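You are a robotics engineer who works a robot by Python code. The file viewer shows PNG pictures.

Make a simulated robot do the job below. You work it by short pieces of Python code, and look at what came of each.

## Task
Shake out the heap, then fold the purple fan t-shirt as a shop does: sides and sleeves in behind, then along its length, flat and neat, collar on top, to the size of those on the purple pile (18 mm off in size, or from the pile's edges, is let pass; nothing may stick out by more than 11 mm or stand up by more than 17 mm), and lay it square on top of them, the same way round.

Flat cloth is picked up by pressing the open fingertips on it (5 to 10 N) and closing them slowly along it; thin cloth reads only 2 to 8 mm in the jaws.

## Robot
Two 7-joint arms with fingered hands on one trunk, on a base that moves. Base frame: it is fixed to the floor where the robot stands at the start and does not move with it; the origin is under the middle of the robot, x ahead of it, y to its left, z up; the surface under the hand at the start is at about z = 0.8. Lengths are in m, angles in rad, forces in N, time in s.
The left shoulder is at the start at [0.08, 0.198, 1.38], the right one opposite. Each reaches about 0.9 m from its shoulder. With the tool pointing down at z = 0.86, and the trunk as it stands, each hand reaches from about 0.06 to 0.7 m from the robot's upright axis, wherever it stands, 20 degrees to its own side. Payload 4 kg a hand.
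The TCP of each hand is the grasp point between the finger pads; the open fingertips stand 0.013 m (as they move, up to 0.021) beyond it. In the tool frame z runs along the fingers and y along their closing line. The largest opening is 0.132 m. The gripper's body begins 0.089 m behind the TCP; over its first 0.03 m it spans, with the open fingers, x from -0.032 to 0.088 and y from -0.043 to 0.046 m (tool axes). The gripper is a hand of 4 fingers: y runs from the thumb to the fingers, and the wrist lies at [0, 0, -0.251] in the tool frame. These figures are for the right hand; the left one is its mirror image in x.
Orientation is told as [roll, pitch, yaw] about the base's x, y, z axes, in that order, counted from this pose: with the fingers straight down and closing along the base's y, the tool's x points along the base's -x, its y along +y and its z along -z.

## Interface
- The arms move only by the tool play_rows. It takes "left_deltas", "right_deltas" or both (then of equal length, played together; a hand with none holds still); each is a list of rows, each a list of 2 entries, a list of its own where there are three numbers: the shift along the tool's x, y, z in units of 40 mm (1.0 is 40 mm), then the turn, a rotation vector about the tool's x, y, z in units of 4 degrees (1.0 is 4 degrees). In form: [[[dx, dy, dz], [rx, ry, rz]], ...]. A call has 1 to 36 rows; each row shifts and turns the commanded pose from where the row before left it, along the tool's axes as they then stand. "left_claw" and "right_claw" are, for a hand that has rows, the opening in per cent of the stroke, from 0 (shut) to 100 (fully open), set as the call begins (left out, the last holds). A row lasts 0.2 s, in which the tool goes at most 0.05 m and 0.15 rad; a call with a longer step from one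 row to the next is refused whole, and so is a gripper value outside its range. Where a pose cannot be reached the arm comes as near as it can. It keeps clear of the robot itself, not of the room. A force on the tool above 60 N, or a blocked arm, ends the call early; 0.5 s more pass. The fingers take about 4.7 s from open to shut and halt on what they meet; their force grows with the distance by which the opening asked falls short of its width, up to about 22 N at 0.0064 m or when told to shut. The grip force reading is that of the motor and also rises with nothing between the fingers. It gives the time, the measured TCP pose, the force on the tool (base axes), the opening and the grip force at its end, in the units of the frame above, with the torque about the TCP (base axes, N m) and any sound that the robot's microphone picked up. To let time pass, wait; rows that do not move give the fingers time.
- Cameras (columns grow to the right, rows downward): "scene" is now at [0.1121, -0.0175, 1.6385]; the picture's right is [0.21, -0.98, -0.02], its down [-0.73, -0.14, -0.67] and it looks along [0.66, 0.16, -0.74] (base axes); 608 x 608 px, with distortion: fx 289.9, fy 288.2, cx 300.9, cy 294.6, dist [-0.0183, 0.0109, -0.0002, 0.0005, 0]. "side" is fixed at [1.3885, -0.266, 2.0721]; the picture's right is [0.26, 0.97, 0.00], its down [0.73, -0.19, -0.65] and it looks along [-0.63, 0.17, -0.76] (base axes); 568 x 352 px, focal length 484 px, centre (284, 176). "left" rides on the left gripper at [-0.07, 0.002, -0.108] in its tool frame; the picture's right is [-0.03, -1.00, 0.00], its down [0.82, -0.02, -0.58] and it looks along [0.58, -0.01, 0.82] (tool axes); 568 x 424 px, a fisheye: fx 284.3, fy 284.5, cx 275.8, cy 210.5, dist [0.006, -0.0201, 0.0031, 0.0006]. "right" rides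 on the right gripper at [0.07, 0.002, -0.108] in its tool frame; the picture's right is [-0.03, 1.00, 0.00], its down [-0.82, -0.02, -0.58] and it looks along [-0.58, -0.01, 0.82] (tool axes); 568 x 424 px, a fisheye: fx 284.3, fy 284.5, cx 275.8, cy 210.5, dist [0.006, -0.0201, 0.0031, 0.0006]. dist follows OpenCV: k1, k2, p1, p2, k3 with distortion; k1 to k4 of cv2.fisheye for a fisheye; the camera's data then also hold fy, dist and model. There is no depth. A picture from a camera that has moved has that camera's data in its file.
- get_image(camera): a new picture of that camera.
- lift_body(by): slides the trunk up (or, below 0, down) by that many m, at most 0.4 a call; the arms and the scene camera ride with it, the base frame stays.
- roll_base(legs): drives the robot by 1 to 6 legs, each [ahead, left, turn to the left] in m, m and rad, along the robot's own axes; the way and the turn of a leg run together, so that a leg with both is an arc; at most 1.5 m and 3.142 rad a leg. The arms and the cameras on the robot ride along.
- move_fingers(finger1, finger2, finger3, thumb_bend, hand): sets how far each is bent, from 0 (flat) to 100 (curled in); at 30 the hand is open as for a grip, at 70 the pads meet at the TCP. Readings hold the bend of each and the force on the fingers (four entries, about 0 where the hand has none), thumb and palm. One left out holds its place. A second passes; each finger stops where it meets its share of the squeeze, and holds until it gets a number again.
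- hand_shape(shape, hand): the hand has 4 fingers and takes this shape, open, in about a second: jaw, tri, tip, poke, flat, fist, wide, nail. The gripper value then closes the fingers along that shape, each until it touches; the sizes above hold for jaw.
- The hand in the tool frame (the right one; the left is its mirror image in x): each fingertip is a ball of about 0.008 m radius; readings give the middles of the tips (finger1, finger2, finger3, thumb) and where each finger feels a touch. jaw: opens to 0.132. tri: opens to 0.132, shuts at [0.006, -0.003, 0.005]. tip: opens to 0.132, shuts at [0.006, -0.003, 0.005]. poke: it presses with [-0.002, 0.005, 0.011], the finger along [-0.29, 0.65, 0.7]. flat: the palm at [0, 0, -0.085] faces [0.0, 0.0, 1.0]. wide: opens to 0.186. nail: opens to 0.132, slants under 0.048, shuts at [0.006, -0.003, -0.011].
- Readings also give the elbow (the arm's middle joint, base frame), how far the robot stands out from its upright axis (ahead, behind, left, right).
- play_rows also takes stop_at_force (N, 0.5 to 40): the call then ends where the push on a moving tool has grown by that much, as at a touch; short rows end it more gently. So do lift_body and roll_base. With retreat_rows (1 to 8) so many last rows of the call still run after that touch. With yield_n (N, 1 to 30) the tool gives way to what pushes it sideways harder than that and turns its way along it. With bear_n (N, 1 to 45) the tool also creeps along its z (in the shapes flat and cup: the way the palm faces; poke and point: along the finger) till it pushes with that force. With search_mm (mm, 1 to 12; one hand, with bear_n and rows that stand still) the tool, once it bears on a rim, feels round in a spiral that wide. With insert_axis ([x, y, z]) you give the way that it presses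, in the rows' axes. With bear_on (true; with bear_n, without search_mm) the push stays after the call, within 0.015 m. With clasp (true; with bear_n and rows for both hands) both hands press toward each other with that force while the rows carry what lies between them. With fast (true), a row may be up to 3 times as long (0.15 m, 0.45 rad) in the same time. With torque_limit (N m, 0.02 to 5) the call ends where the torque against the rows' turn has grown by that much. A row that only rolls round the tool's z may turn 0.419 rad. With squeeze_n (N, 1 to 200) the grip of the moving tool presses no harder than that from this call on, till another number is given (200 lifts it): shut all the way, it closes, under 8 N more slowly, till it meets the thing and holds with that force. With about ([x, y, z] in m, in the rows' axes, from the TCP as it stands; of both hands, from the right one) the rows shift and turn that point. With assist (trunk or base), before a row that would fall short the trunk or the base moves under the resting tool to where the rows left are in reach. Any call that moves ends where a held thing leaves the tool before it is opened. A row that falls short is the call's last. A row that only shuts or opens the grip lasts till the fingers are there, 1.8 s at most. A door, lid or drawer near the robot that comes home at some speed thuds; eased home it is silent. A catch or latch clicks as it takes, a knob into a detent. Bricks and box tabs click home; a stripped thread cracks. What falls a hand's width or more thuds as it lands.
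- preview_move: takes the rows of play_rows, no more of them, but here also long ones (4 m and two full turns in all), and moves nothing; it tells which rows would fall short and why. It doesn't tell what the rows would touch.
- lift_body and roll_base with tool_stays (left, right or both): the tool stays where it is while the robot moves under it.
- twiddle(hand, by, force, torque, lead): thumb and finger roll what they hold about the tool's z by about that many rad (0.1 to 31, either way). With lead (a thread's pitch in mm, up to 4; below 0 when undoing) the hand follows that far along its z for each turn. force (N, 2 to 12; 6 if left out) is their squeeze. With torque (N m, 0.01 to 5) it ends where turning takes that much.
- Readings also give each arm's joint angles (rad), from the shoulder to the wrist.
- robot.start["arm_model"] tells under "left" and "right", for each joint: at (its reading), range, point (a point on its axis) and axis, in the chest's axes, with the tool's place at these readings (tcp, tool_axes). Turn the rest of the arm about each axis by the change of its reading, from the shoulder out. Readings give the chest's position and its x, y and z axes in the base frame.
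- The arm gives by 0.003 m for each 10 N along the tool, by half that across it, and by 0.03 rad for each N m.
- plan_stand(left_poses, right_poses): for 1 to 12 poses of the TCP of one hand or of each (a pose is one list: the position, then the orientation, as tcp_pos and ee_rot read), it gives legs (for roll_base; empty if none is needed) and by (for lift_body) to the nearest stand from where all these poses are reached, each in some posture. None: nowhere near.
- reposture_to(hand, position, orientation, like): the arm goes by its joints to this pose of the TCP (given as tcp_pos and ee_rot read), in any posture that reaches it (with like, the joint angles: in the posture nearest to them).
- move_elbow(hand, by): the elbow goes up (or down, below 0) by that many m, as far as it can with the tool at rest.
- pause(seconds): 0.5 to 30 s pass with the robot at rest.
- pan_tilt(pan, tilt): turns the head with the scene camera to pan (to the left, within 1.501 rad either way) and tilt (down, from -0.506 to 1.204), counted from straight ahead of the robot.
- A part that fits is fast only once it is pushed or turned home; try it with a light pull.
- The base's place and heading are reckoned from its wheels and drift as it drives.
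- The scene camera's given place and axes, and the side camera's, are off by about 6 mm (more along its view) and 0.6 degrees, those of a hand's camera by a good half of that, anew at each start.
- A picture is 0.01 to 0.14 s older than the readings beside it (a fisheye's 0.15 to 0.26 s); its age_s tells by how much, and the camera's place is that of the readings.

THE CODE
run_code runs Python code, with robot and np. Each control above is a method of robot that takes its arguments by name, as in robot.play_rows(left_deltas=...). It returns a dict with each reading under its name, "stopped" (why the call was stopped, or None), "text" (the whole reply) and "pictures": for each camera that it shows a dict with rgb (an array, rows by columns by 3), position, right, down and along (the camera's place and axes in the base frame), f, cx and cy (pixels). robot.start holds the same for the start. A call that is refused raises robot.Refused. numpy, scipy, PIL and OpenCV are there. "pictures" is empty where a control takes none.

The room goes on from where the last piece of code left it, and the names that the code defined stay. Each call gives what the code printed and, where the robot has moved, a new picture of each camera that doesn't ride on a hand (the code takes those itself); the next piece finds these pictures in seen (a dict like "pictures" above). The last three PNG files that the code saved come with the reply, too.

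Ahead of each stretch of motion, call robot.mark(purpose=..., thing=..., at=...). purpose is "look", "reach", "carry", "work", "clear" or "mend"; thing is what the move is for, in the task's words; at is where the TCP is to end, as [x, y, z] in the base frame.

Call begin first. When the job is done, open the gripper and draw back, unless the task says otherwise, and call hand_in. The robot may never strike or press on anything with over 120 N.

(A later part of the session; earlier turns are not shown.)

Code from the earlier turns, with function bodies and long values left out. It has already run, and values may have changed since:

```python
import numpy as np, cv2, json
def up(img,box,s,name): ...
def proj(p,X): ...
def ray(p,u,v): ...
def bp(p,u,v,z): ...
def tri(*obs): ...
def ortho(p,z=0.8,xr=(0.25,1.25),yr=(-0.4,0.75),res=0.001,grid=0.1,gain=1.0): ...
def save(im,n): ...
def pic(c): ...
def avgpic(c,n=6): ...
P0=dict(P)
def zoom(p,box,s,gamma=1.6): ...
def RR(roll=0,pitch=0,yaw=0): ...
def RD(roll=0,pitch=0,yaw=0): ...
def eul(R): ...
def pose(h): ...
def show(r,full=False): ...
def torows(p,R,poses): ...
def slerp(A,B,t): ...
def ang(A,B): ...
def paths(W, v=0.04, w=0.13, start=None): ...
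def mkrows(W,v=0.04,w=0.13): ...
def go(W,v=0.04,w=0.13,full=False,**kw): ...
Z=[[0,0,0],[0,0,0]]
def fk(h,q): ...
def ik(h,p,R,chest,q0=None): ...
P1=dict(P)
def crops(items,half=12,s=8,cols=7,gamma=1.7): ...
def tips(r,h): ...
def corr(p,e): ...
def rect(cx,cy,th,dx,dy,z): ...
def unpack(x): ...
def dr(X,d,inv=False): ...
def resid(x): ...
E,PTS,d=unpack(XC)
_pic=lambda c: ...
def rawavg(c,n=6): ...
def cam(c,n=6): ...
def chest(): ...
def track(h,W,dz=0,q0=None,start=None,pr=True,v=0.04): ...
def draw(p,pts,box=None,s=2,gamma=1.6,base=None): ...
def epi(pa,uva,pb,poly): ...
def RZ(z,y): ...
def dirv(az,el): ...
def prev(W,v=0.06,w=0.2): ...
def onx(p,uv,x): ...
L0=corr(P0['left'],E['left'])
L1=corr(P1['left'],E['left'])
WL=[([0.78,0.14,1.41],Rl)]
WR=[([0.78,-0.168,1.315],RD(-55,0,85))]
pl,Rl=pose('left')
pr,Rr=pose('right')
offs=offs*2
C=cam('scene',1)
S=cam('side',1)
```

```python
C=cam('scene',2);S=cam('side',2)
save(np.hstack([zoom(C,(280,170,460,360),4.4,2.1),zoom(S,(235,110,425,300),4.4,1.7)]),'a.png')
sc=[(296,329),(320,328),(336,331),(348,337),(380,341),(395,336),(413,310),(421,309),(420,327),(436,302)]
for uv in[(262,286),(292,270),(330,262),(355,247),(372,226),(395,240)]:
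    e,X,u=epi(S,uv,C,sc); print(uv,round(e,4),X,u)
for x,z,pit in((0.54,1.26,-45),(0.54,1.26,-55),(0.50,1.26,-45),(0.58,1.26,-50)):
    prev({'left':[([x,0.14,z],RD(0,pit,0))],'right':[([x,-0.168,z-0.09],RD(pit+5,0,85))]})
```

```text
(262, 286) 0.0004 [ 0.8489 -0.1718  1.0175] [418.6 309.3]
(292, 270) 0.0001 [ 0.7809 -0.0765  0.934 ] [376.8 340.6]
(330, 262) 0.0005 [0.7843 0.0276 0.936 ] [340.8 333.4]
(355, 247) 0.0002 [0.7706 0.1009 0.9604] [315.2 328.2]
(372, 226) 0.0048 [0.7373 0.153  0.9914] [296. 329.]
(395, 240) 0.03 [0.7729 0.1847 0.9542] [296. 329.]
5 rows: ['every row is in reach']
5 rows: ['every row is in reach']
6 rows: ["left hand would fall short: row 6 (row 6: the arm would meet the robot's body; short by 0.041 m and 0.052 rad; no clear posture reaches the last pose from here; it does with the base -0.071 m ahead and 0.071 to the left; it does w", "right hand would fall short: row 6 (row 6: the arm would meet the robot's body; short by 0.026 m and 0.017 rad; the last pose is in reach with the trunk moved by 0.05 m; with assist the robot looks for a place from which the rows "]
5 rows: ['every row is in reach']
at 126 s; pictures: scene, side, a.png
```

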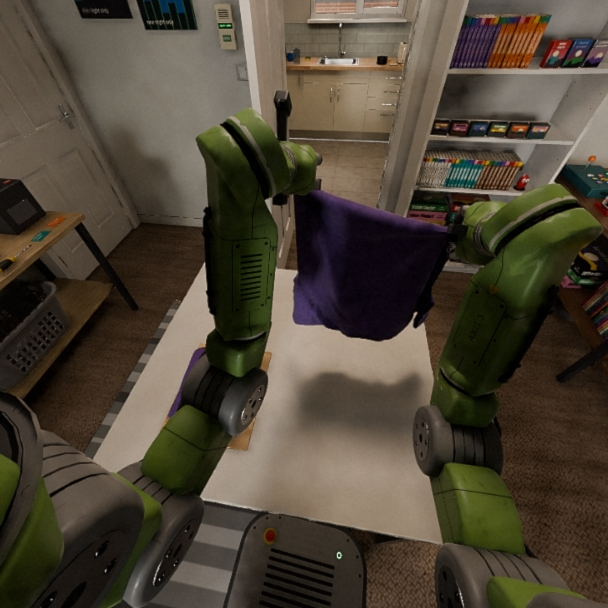

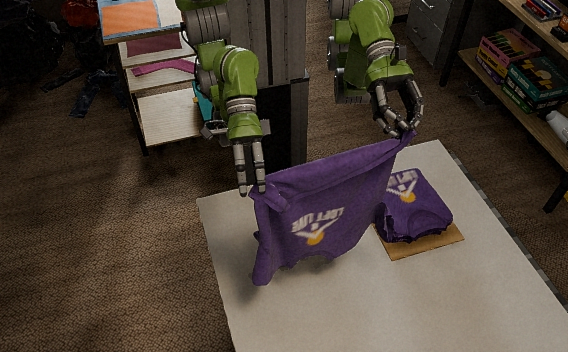

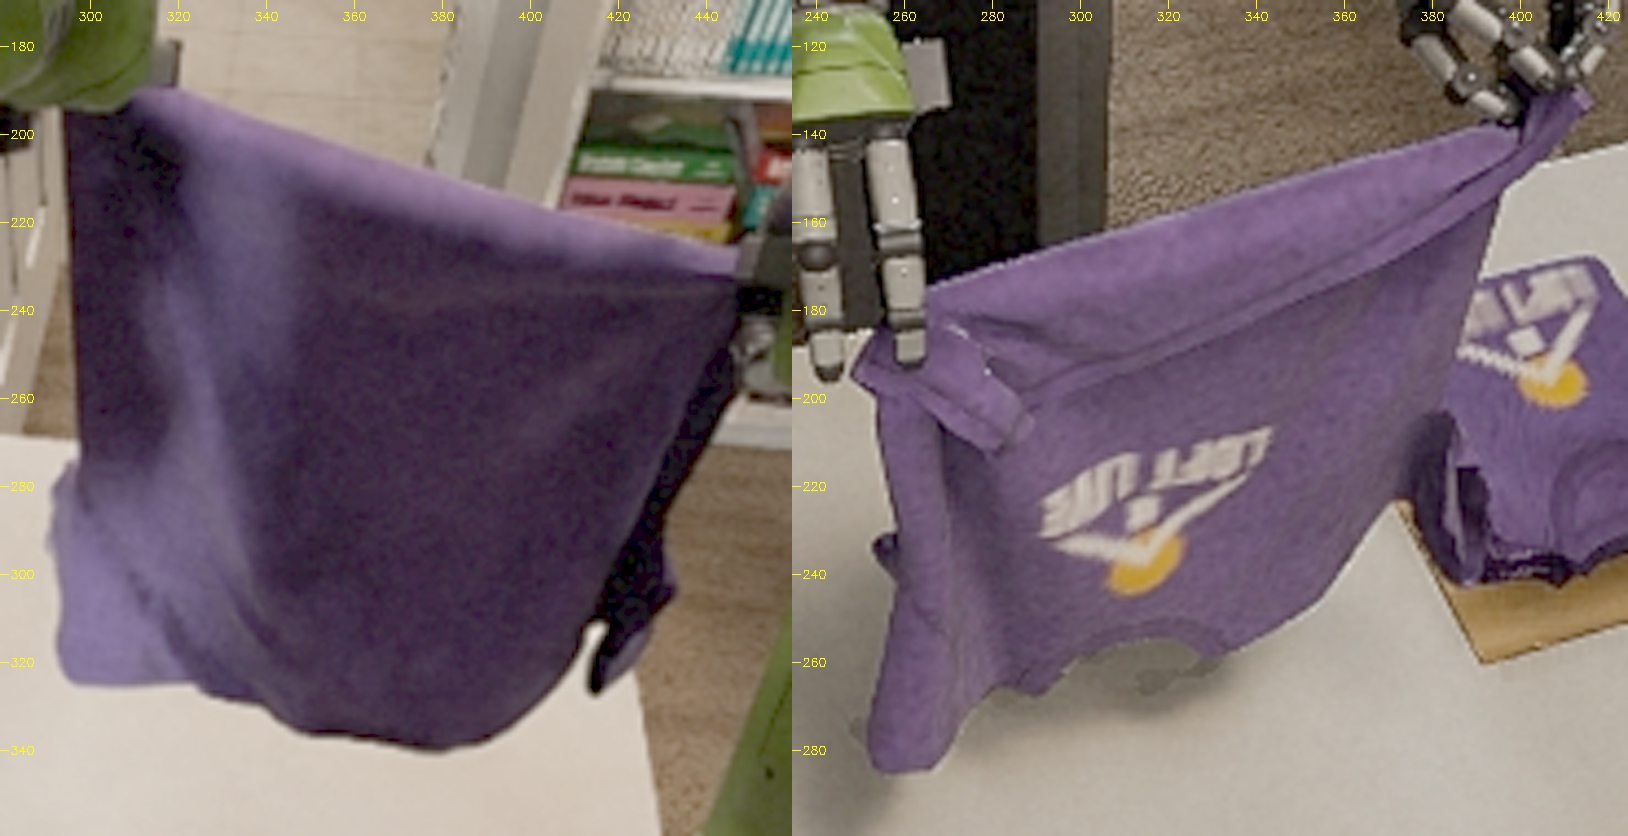

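```python
robot.mark(purpose="carry",thing="purple fan t-shirt: lay it flat, face down",at=[0.88,0.16,0.83])
r=show(robot.roll_base(legs=[[-0.18,0,0]]))
WL=[([0.48,0.135,1.36],RD(0,-58,0)),([0.37,0.135,1.30],RD(0,-50,0)),([0.38,0.135,1.27],RD(0,-50,0)),([0.59,0.145,1.07],RD(0,-42,0))]
WR=[([0.48,-0.173,1.265],RD(-50,0,85)),([0.37,-0.173,1.205],RD(-45,0,85)),([0.38,-0.173,1.175],RD(-45,0,85)),([0.58,-0.163,0.975],RD(-35,0,85))]
r=prev({'left':WL,'right':WR})
if 'every row' in r['text']:
    r=go({'left':WL,'right':WR},v=[0.03,0.022,0.015,0.028])
    C=cam('scene',1);S=cam('side',1)
    save(np.hstack([zoom(C,(200,200,480,480),2.8,1.8),zoom(S,(160,20,440,300),2.8,1.7)]),'a.png')
```

```text
t 128.9 stopped None
  left [0.6028, 0.1418, 1.4091] [-0.2, -64.8, -0.9] F [-0.9, 0.6, 1.7] w 0.0 g 22.2 ff [0.1, 0.0, 0.0, 0.1, 0.0, 0.0] q [-0.234, 0.133, 1.333, 1.395, 2.208, 2.154, -2.238]
  right [0.6024, -0.167, 1.3142] [-55.0, 0.0, 85.3] F [-1.6, 0.4, -0.1] w 0.0 g 21.7 ff [0.0, 0.0, 0.1, 0.0, 0.1, 0.0] q [-0.079, 0.199, 0.969, 1.677, 2.066, 2.416, -0.892]
12 rows: ['every row is in reach']
t 135.6 stopped None
  left [0.5865, 0.1441, 1.072] [0.1, -42.2, 0.1] F [0.1, 0.6, 0.9] w 0.0 g 22.1 ff [0.1, 0.1, 0.0, 0.0, 0.0, 0.0] q [-0.23, -0.119, 0.67, 1.728, 2.4, 1.883, -1.986]
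  right [0.5755, -0.1636, 0.9759] [-35.0, -0.2, 84.9] F [-1.7, -2.3, 0.5] w 0.0 g 21.8 ff [0.0, 0.1, 0.0, 0.0, 0.0, 0.1] q [-0.051, -0.199, 0.644, 1.611, 2.508, 1.742, -0.417]
at 136 s; pictures: scene, side, a.png
```

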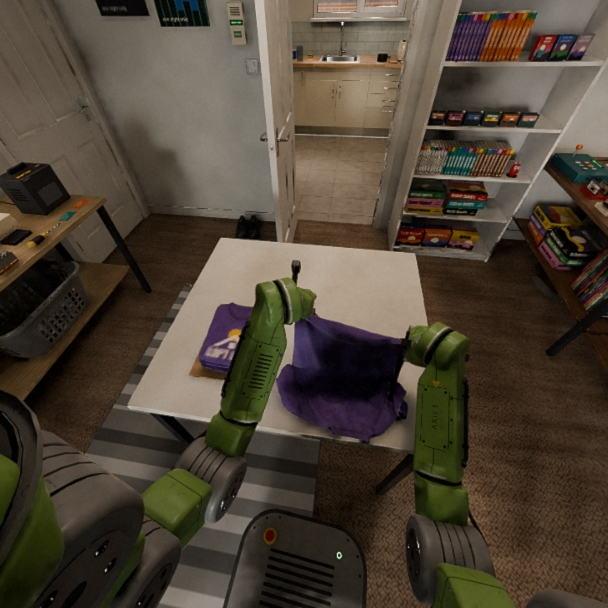

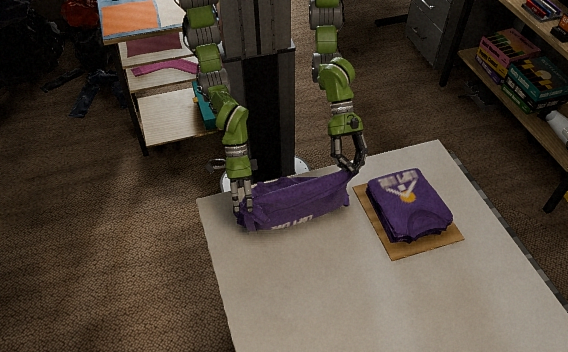

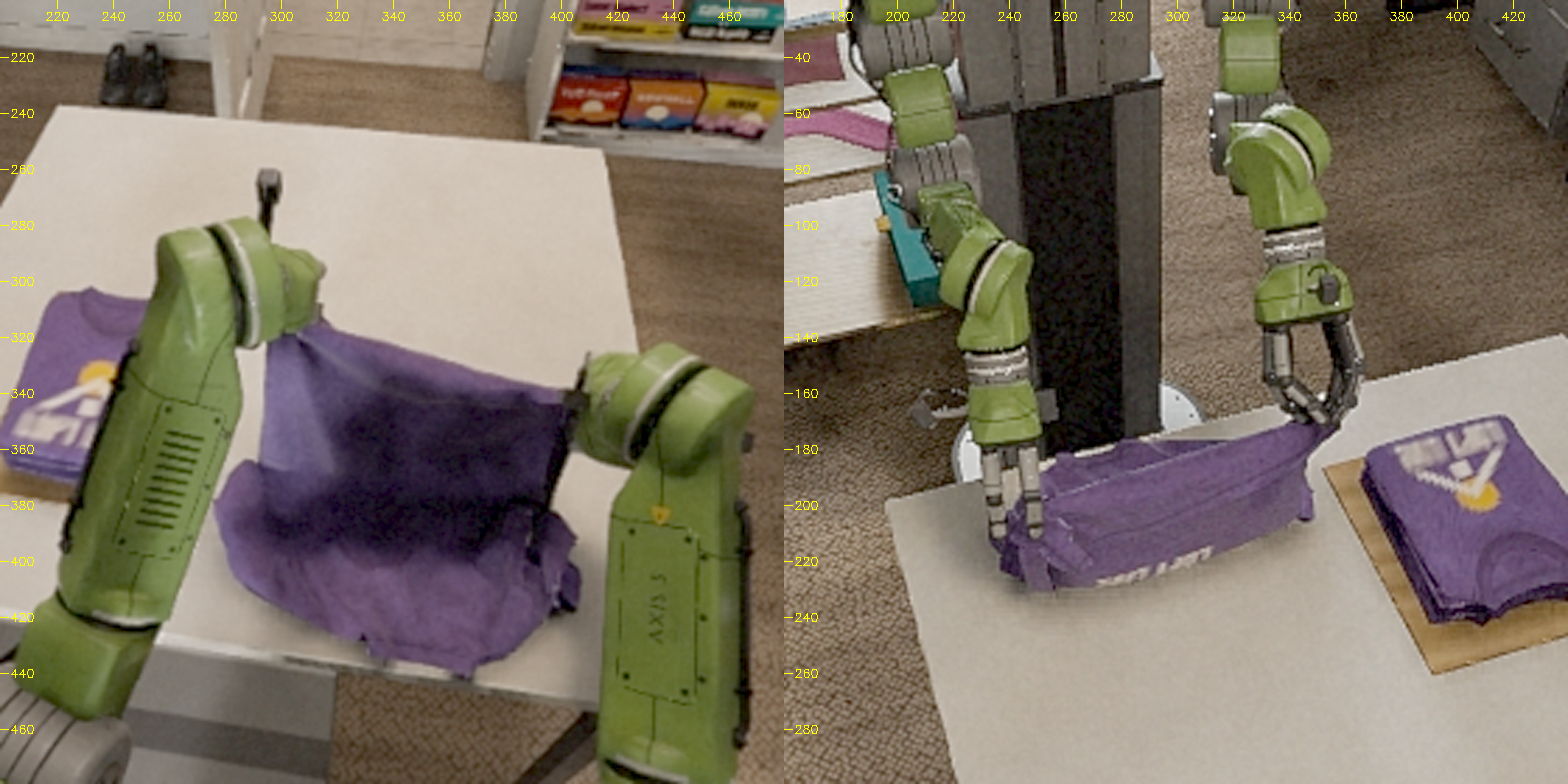

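```python
r=show(robot.roll_base(legs=[[0.18,0.01,0]]))
C=cam('scene',2);S=cam('side',2)
save(np.hstack([zoom(C,(230,270,480,520),3.2,1.8),zoom(S,(190,60,440,310),3.2,1.7)]),'a.png')
save(ortho(C,xr=(0.3,1.0),yr=(-0.35,0.55)),'b.png')
```

```text
t 148.3 stopped None
  left [0.7641, 0.1568, 1.0715] [0.1, -42.1, 0.3] F [-0.3, 0.6, 0.6] w 0.0 g 21.7 ff [0.0, 0.0, 0.1, 0.0, 0.0, 0.0] q [-0.23, -0.119, 0.67, 1.728, 2.402, 1.883, -1.986]
  right [0.7545, -0.1508, 0.9762] [-35.0, -0.2, 85.1] F [-2.1, -2.2, 0.7] w 0.0 g 22.0 ff [0.0, 0.1, 0.0, 0.0, 0.0, 0.1] q [-0.051, -0.197, 0.644, 1.611, 2.506, 1.745, -0.419]
at 149 s; pictures: scene, side, a.png, b.png
```

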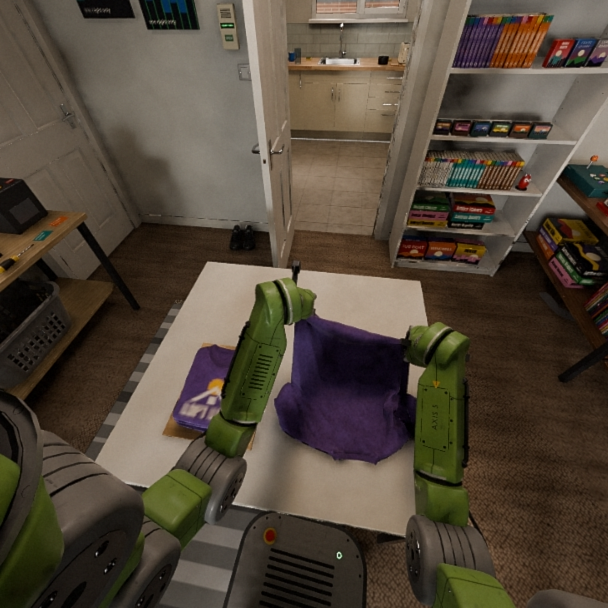

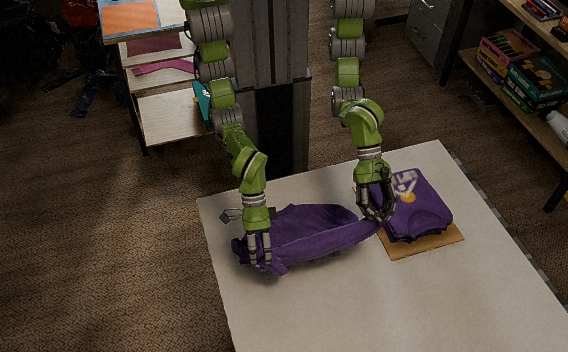

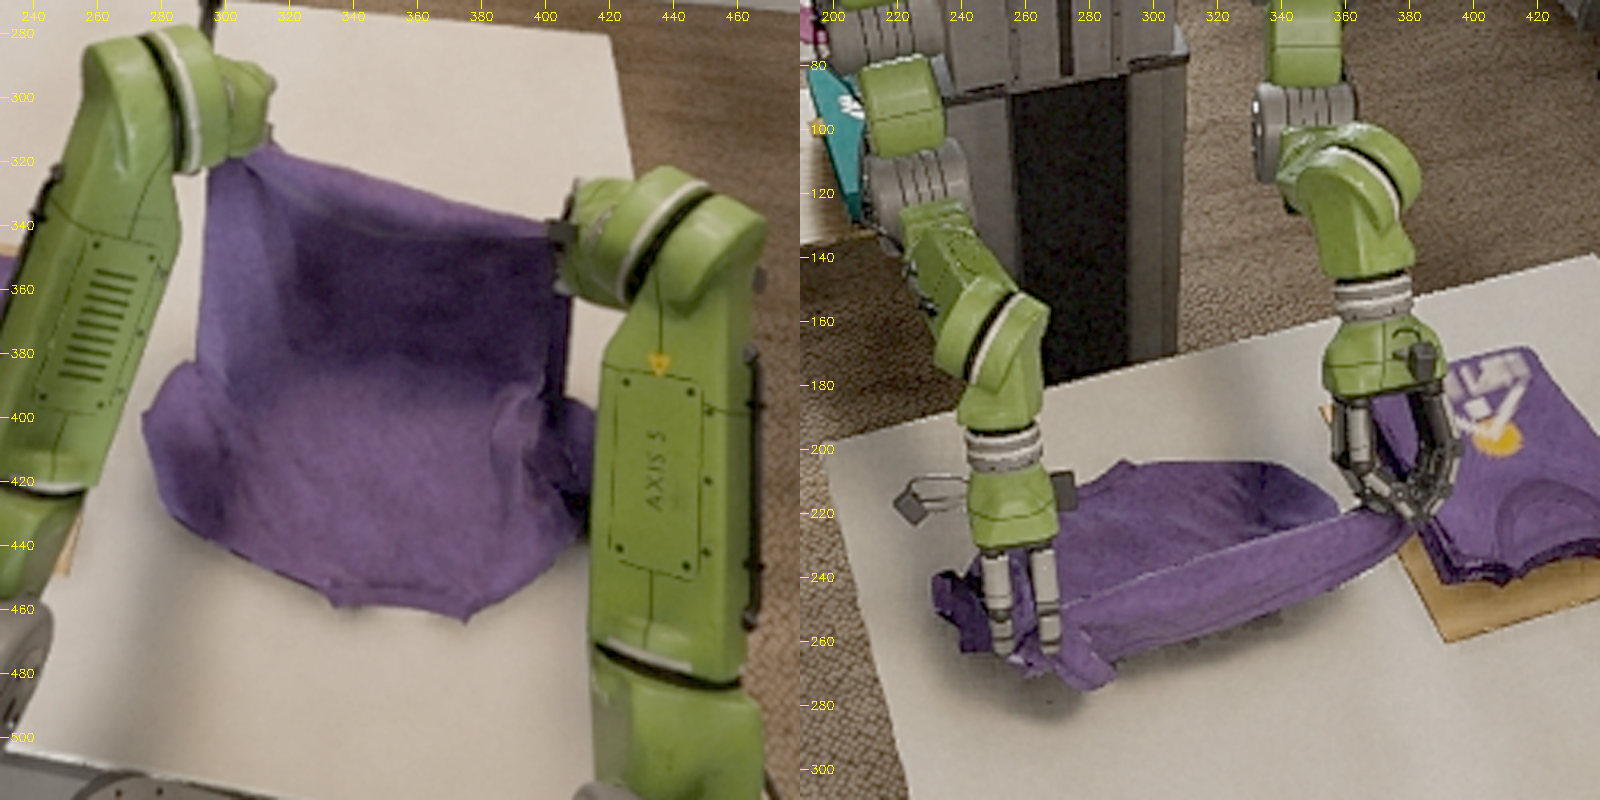

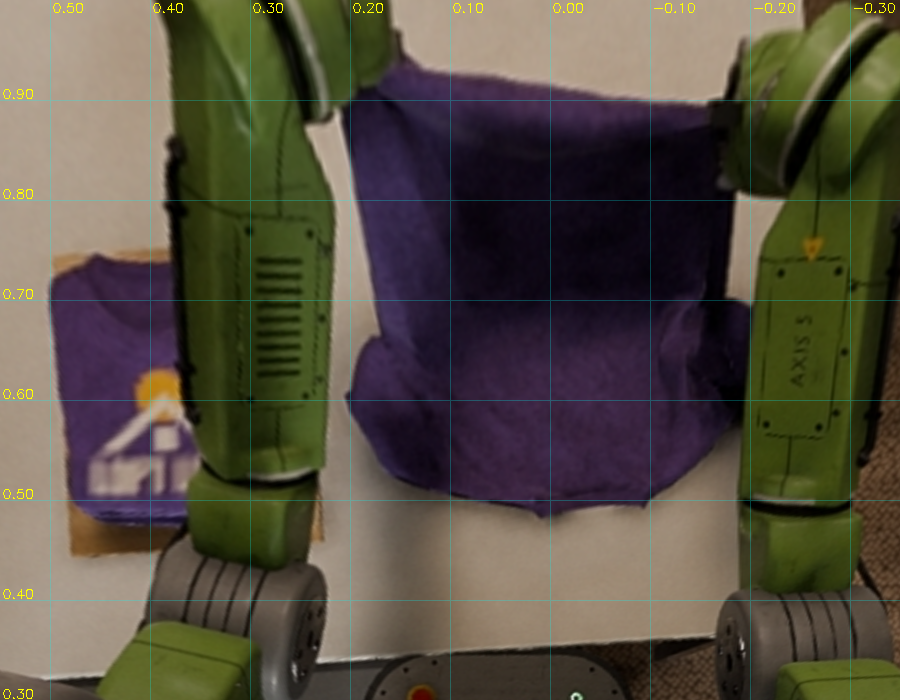

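```python
WL=[([0.86,0.16,0.96],RD(0,-45,0)),([0.935,0.165,0.865],RD(0,-48,0))]
WR=[([0.81,-0.148,0.90],RD(-30,0,85)),([0.85,-0.142,0.855],RD(-28,0,85))]
r=prev({'left':WL,'right':WR})
if 'every row' in r['text']:
    r=go({'left':WL,'right':WR},v=0.025)
    C=cam('scene',2);S=cam('side',2)
    save(np.hstack([zoom(C,(230,270,480,520),3.2,1.8),zoom(S,(200,100,450,350),3.2,1.7)]),'a.png')
    save(np.hstack([draw(cam('left',1),[],s=1.4),draw(cam('right',1),[],s=1.4)]),'b.png')
```

```text
6 rows: ['every row is in reach']
t 155.1 stopped None
  left [0.9339, 0.1637, 0.867] [0.0, -48.1, 0.1] F [0.0, 0.5, 1.6] w 0.0 g 22.3 ff [0.0, 0.1, 0.1, 0.0, 0.0, 0.1] q [-0.157, 0.501, 0.103, 0.822, 2.786, 0.689, -1.484]
  right [0.8505, -0.1428, 0.8565] [-28.1, 0.0, 84.8] F [-3.3, -3.7, -0.2] w 0.0 g 22.0 ff [0.0, 0.1, 0.0, 0.0, 0.1, 0.0] q [-0.045, 0.276, 0.349, 1.002, 2.669, 1.344, -0.222]
at 157 s; pictures: scene, side, a.png, b.png
```

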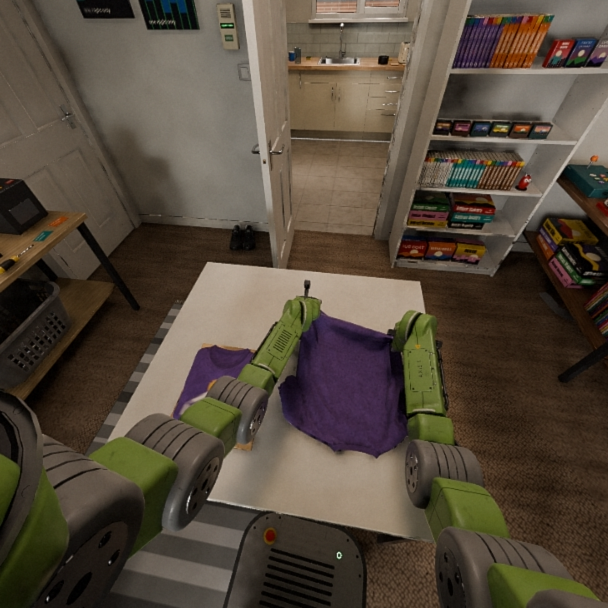

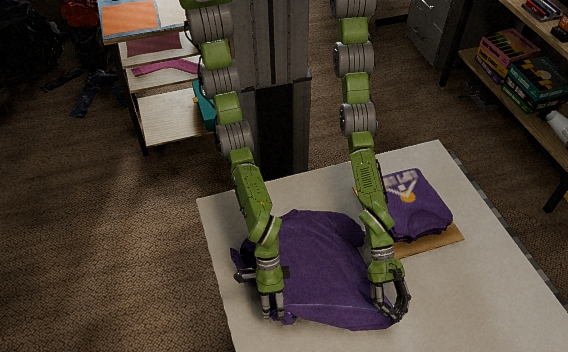

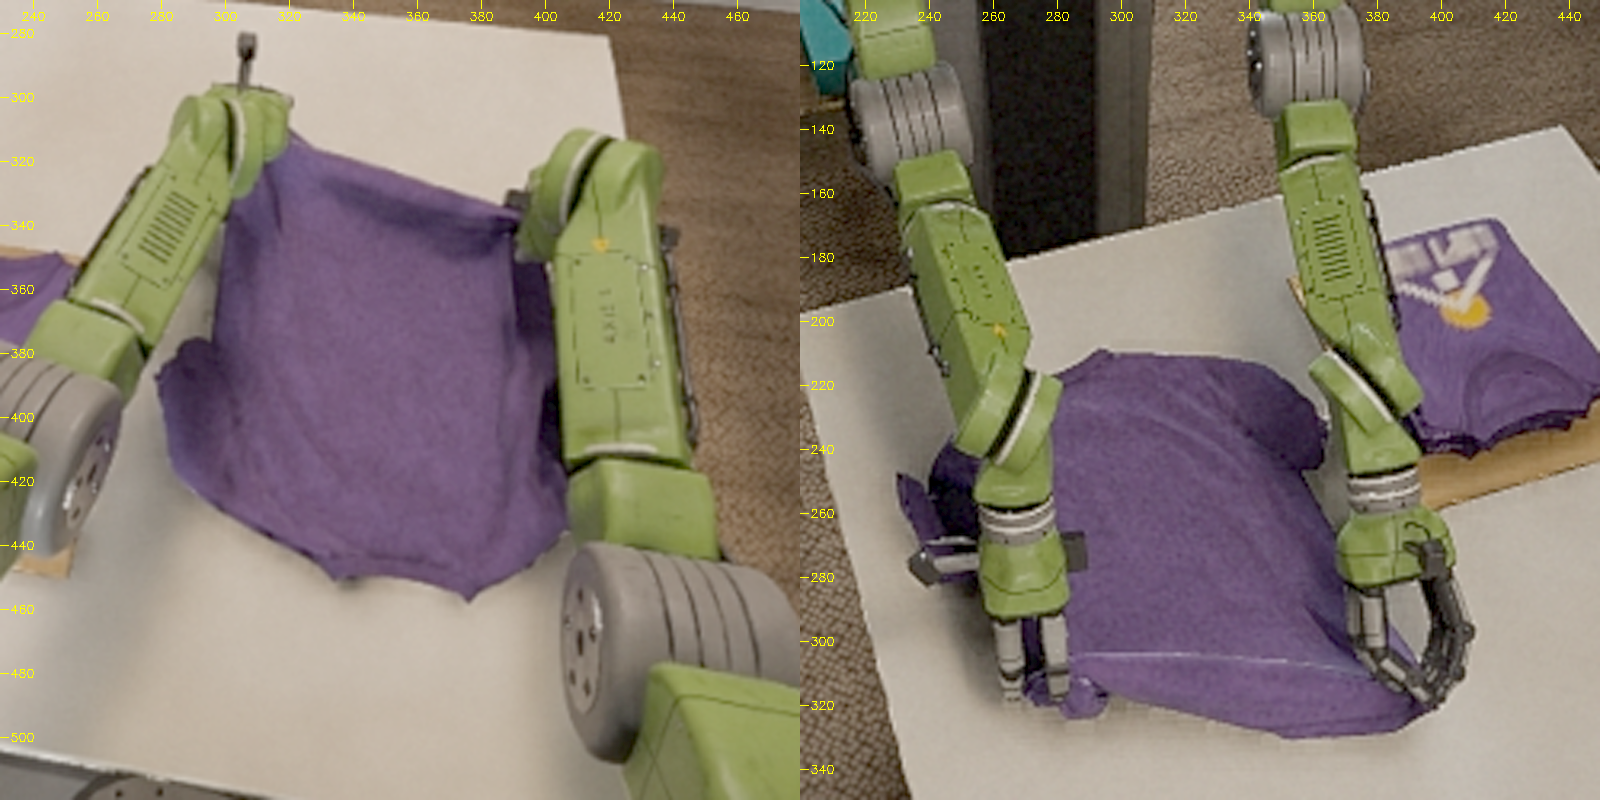

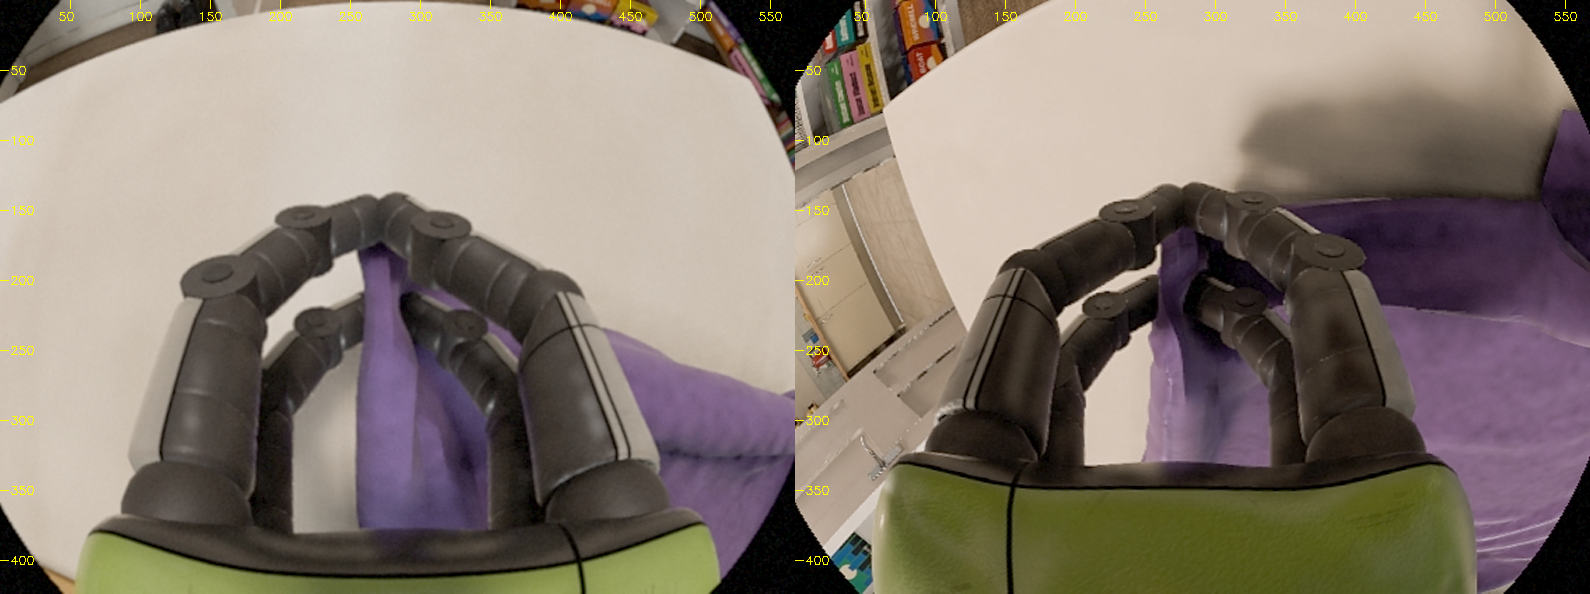

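```python
WL=[([0.925,0.168,0.845],RD(0,-46,0)),([0.91,0.17,0.83],RD(0,-44,0))]
WR=[([0.838,-0.146,0.84],RD(-28,0,85)),([0.81,-0.15,0.828],RD(-28,0,85))]
r=go({'left':WL,'right':WR},v=0.012)
robot.mark(purpose="clear",thing="purple fan t-shirt: let go of the hem",at=[0.70,-0.25,1.02])
r=show(robot.play_rows(left_deltas=[Z],right_deltas=[Z],left_claw=35,right_claw=35))
WL=[([0.89,0.185,0.90],RD(0,-40,0)),([0.80,0.24,1.00],RD(0,-25,25)),([0.66,0.30,1.02],RD(-10,0,70))]
WR=[([0.785,-0.18,0.89],RD(-28,0,85)),([0.73,-0.24,0.99],RD(-20,0,85)),([0.64,-0.29,1.02],RD(-10,0,85))]
r=prev({'left':WL,'right':WR})
if 'every row' in r['text']:
    r=go({'left':WL,'right':WR},v=0.04)
    C=cam('scene');S=cam('side')
    save(ortho(C,xr=(0.3,1.05),yr=(-0.35,0.4),res=0.0007,gain=1.6),'a.png');save(ortho(S,xr=(0.3,1.05),yr=(-0.35,0.4),res=0.0007,gain=1.6),'b.png')
    save(np.hstack([draw(cam('left',2),[],s=1.4),draw(cam('right',2),[],s=1.4)]),'c.png')
```

```text
t 160.9 stopped None
  left [0.9103, 0.1699, 0.83] [-0.3, -44.3, 0.3] F [1.2, -0.7, 2.1] w 0.0 g 22.3 ff [0.0, 0.1, 0.0, 0.0, 0.0, 0.0] q [-0.148, 0.487, 0.08, 0.791, 2.817, 0.682, -1.503]
  right [0.8097, -0.15, 0.8281] [-28.1, 0.0, 84.8] F [-2.0, -2.3, 0.0] w 0.0 g 21.9 ff [0.1, 0.0, 0.0, 0.0, 0.0, 0.0] q [-0.033, 0.131, 0.361, 1.107, 2.686, 1.311, -0.222]
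t 162.4 stopped None
  left [0.9106, 0.1702, 0.8296] [-0.2, -44.3, 0.2] F [0.8, 0.9, 1.5] w 0.0466 g 0.0 ff [0.1, 0.0, 0.1, 0.0, 0.1, 0.1] q [-0.148, 0.489, 0.079, 0.789, 2.815, 0.682, -1.503]
  right [0.8099, -0.1501, 0.8286] [-28.1, 0.0, 84.8] F [-1.7, -3.0, 1.5] w 0.0457 g 0.1 ff [0.0, 0.1, 0.0, 0.0, 0.0, 0.1] q [-0.033, 0.131, 0.363, 1.108, 2.684, 1.314, -0.225]
10 rows: ['every row is in reach']
t 166.1 stopped None
  left [0.6598, 0.3006, 1.0209] [-9.8, -0.2, 69.9] F [-0.6, -2.5, -0.1] w 0.0464 g 0.1 ff [0.1, 0.0, 0.0, 0.0, 0.0, 0.0] q [0.209, -0.216, 0.969, 1.407, 2.117, 2.698, -1.653]
  right [0.6396, -0.29, 1.0208] [-10.2, -0.2, 85.3] F [-4.5, -4.4, -0.1] w 0.0461 g 0.0 ff [0.0, 0.0, 0.0, 0.1, 0.1, 0.0] q [0.358, -0.323, 1.122, 1.363, 2.094, 2.621, -1.337]
at 166 s; pictures: scene, side, a.png, b.png, c.png
```

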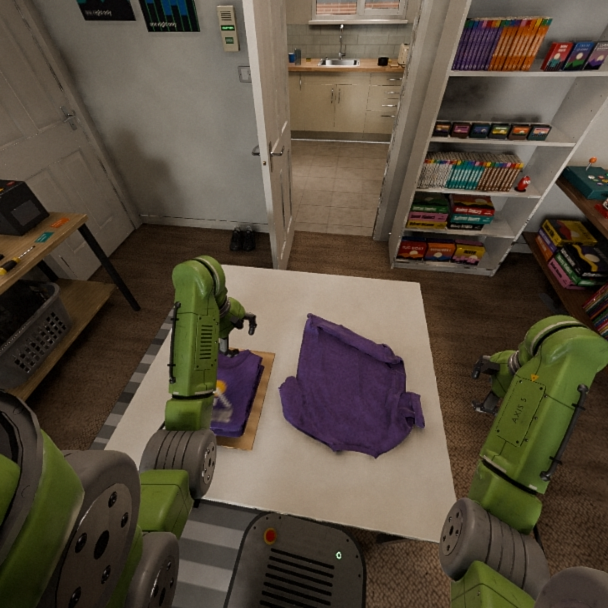

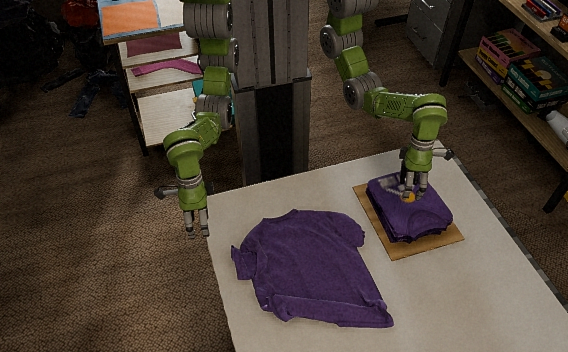

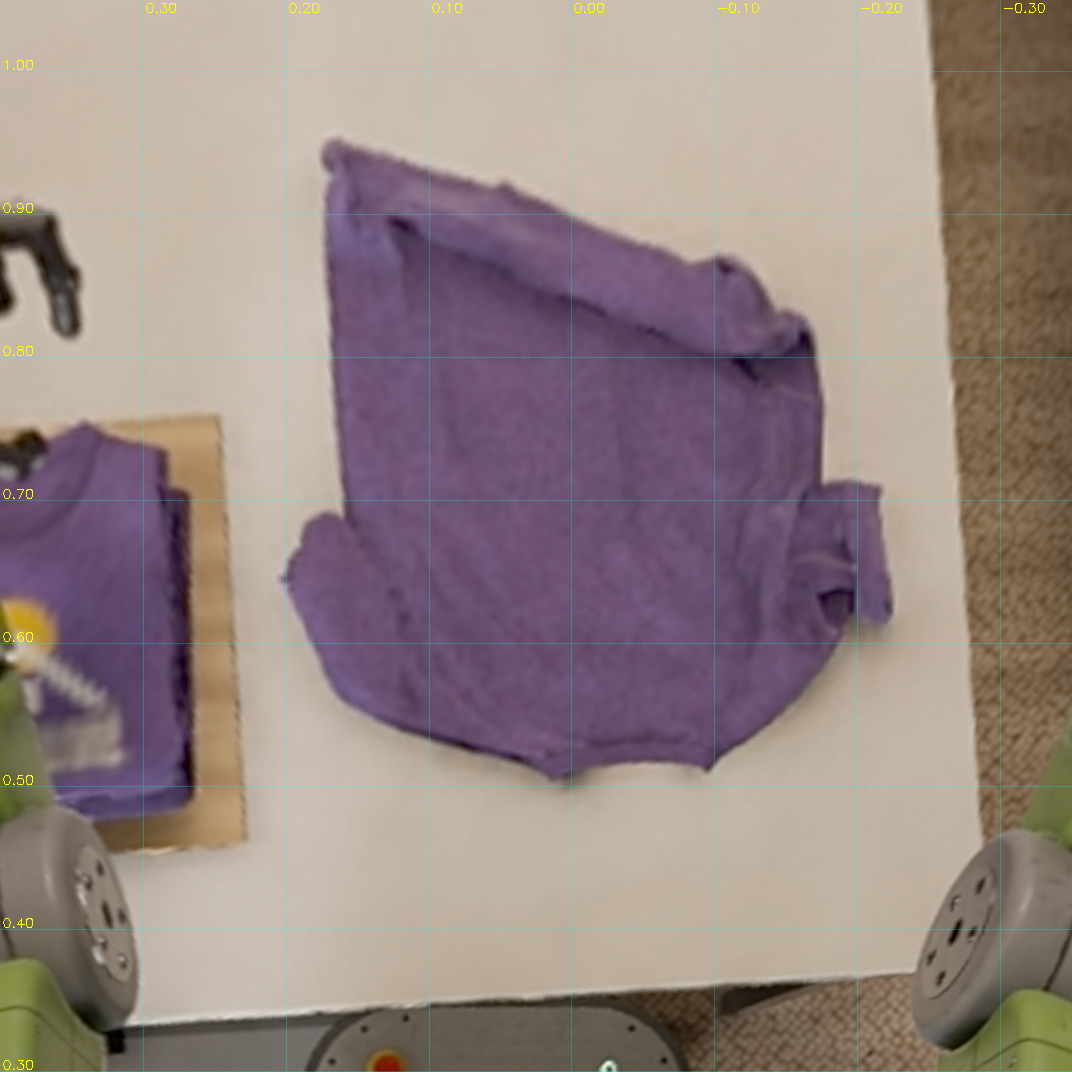

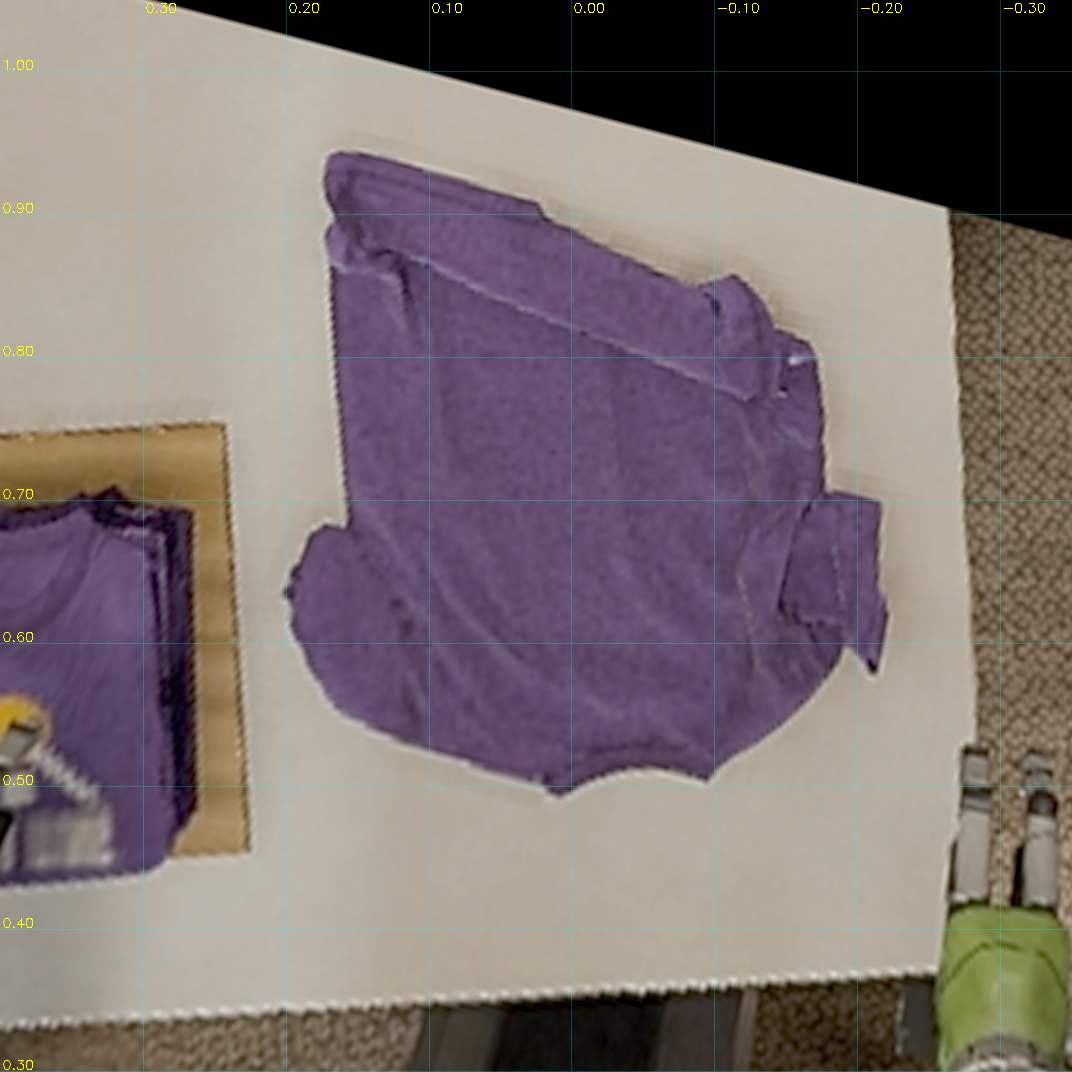

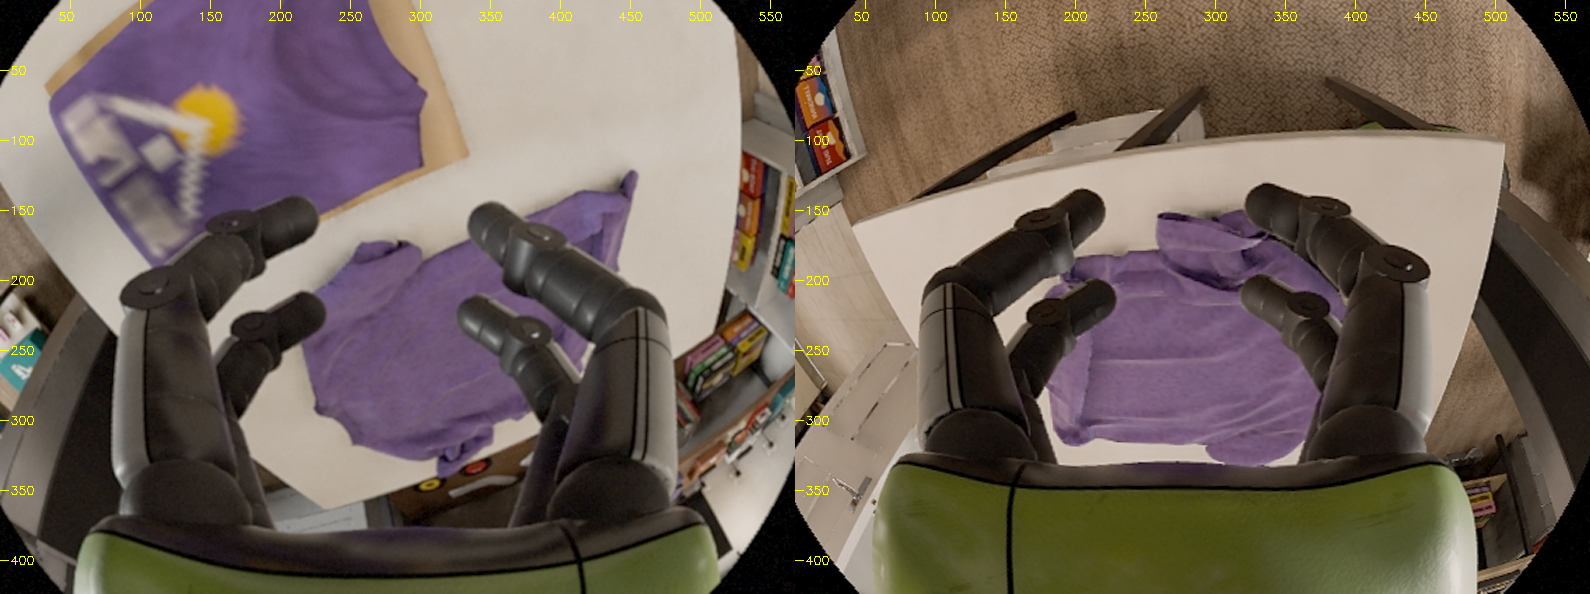

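```python
H=cam('right',6);L=cam('left',6)
save(zoom(H,(160,130,420,340),4.5,1.5),'a.png');save(zoom(L,(190,110,470,350),4,1.5),'b.png')
save(np.hstack([zoom(C,(365,370,440,465),8,1.8),zoom(S,(222,200,297,295),8,1.8)]),'c.png')
PL1=L  # view of the pile, kept for later
```

```text
at 166 s; pictures: a.png, b.png, c.png
```

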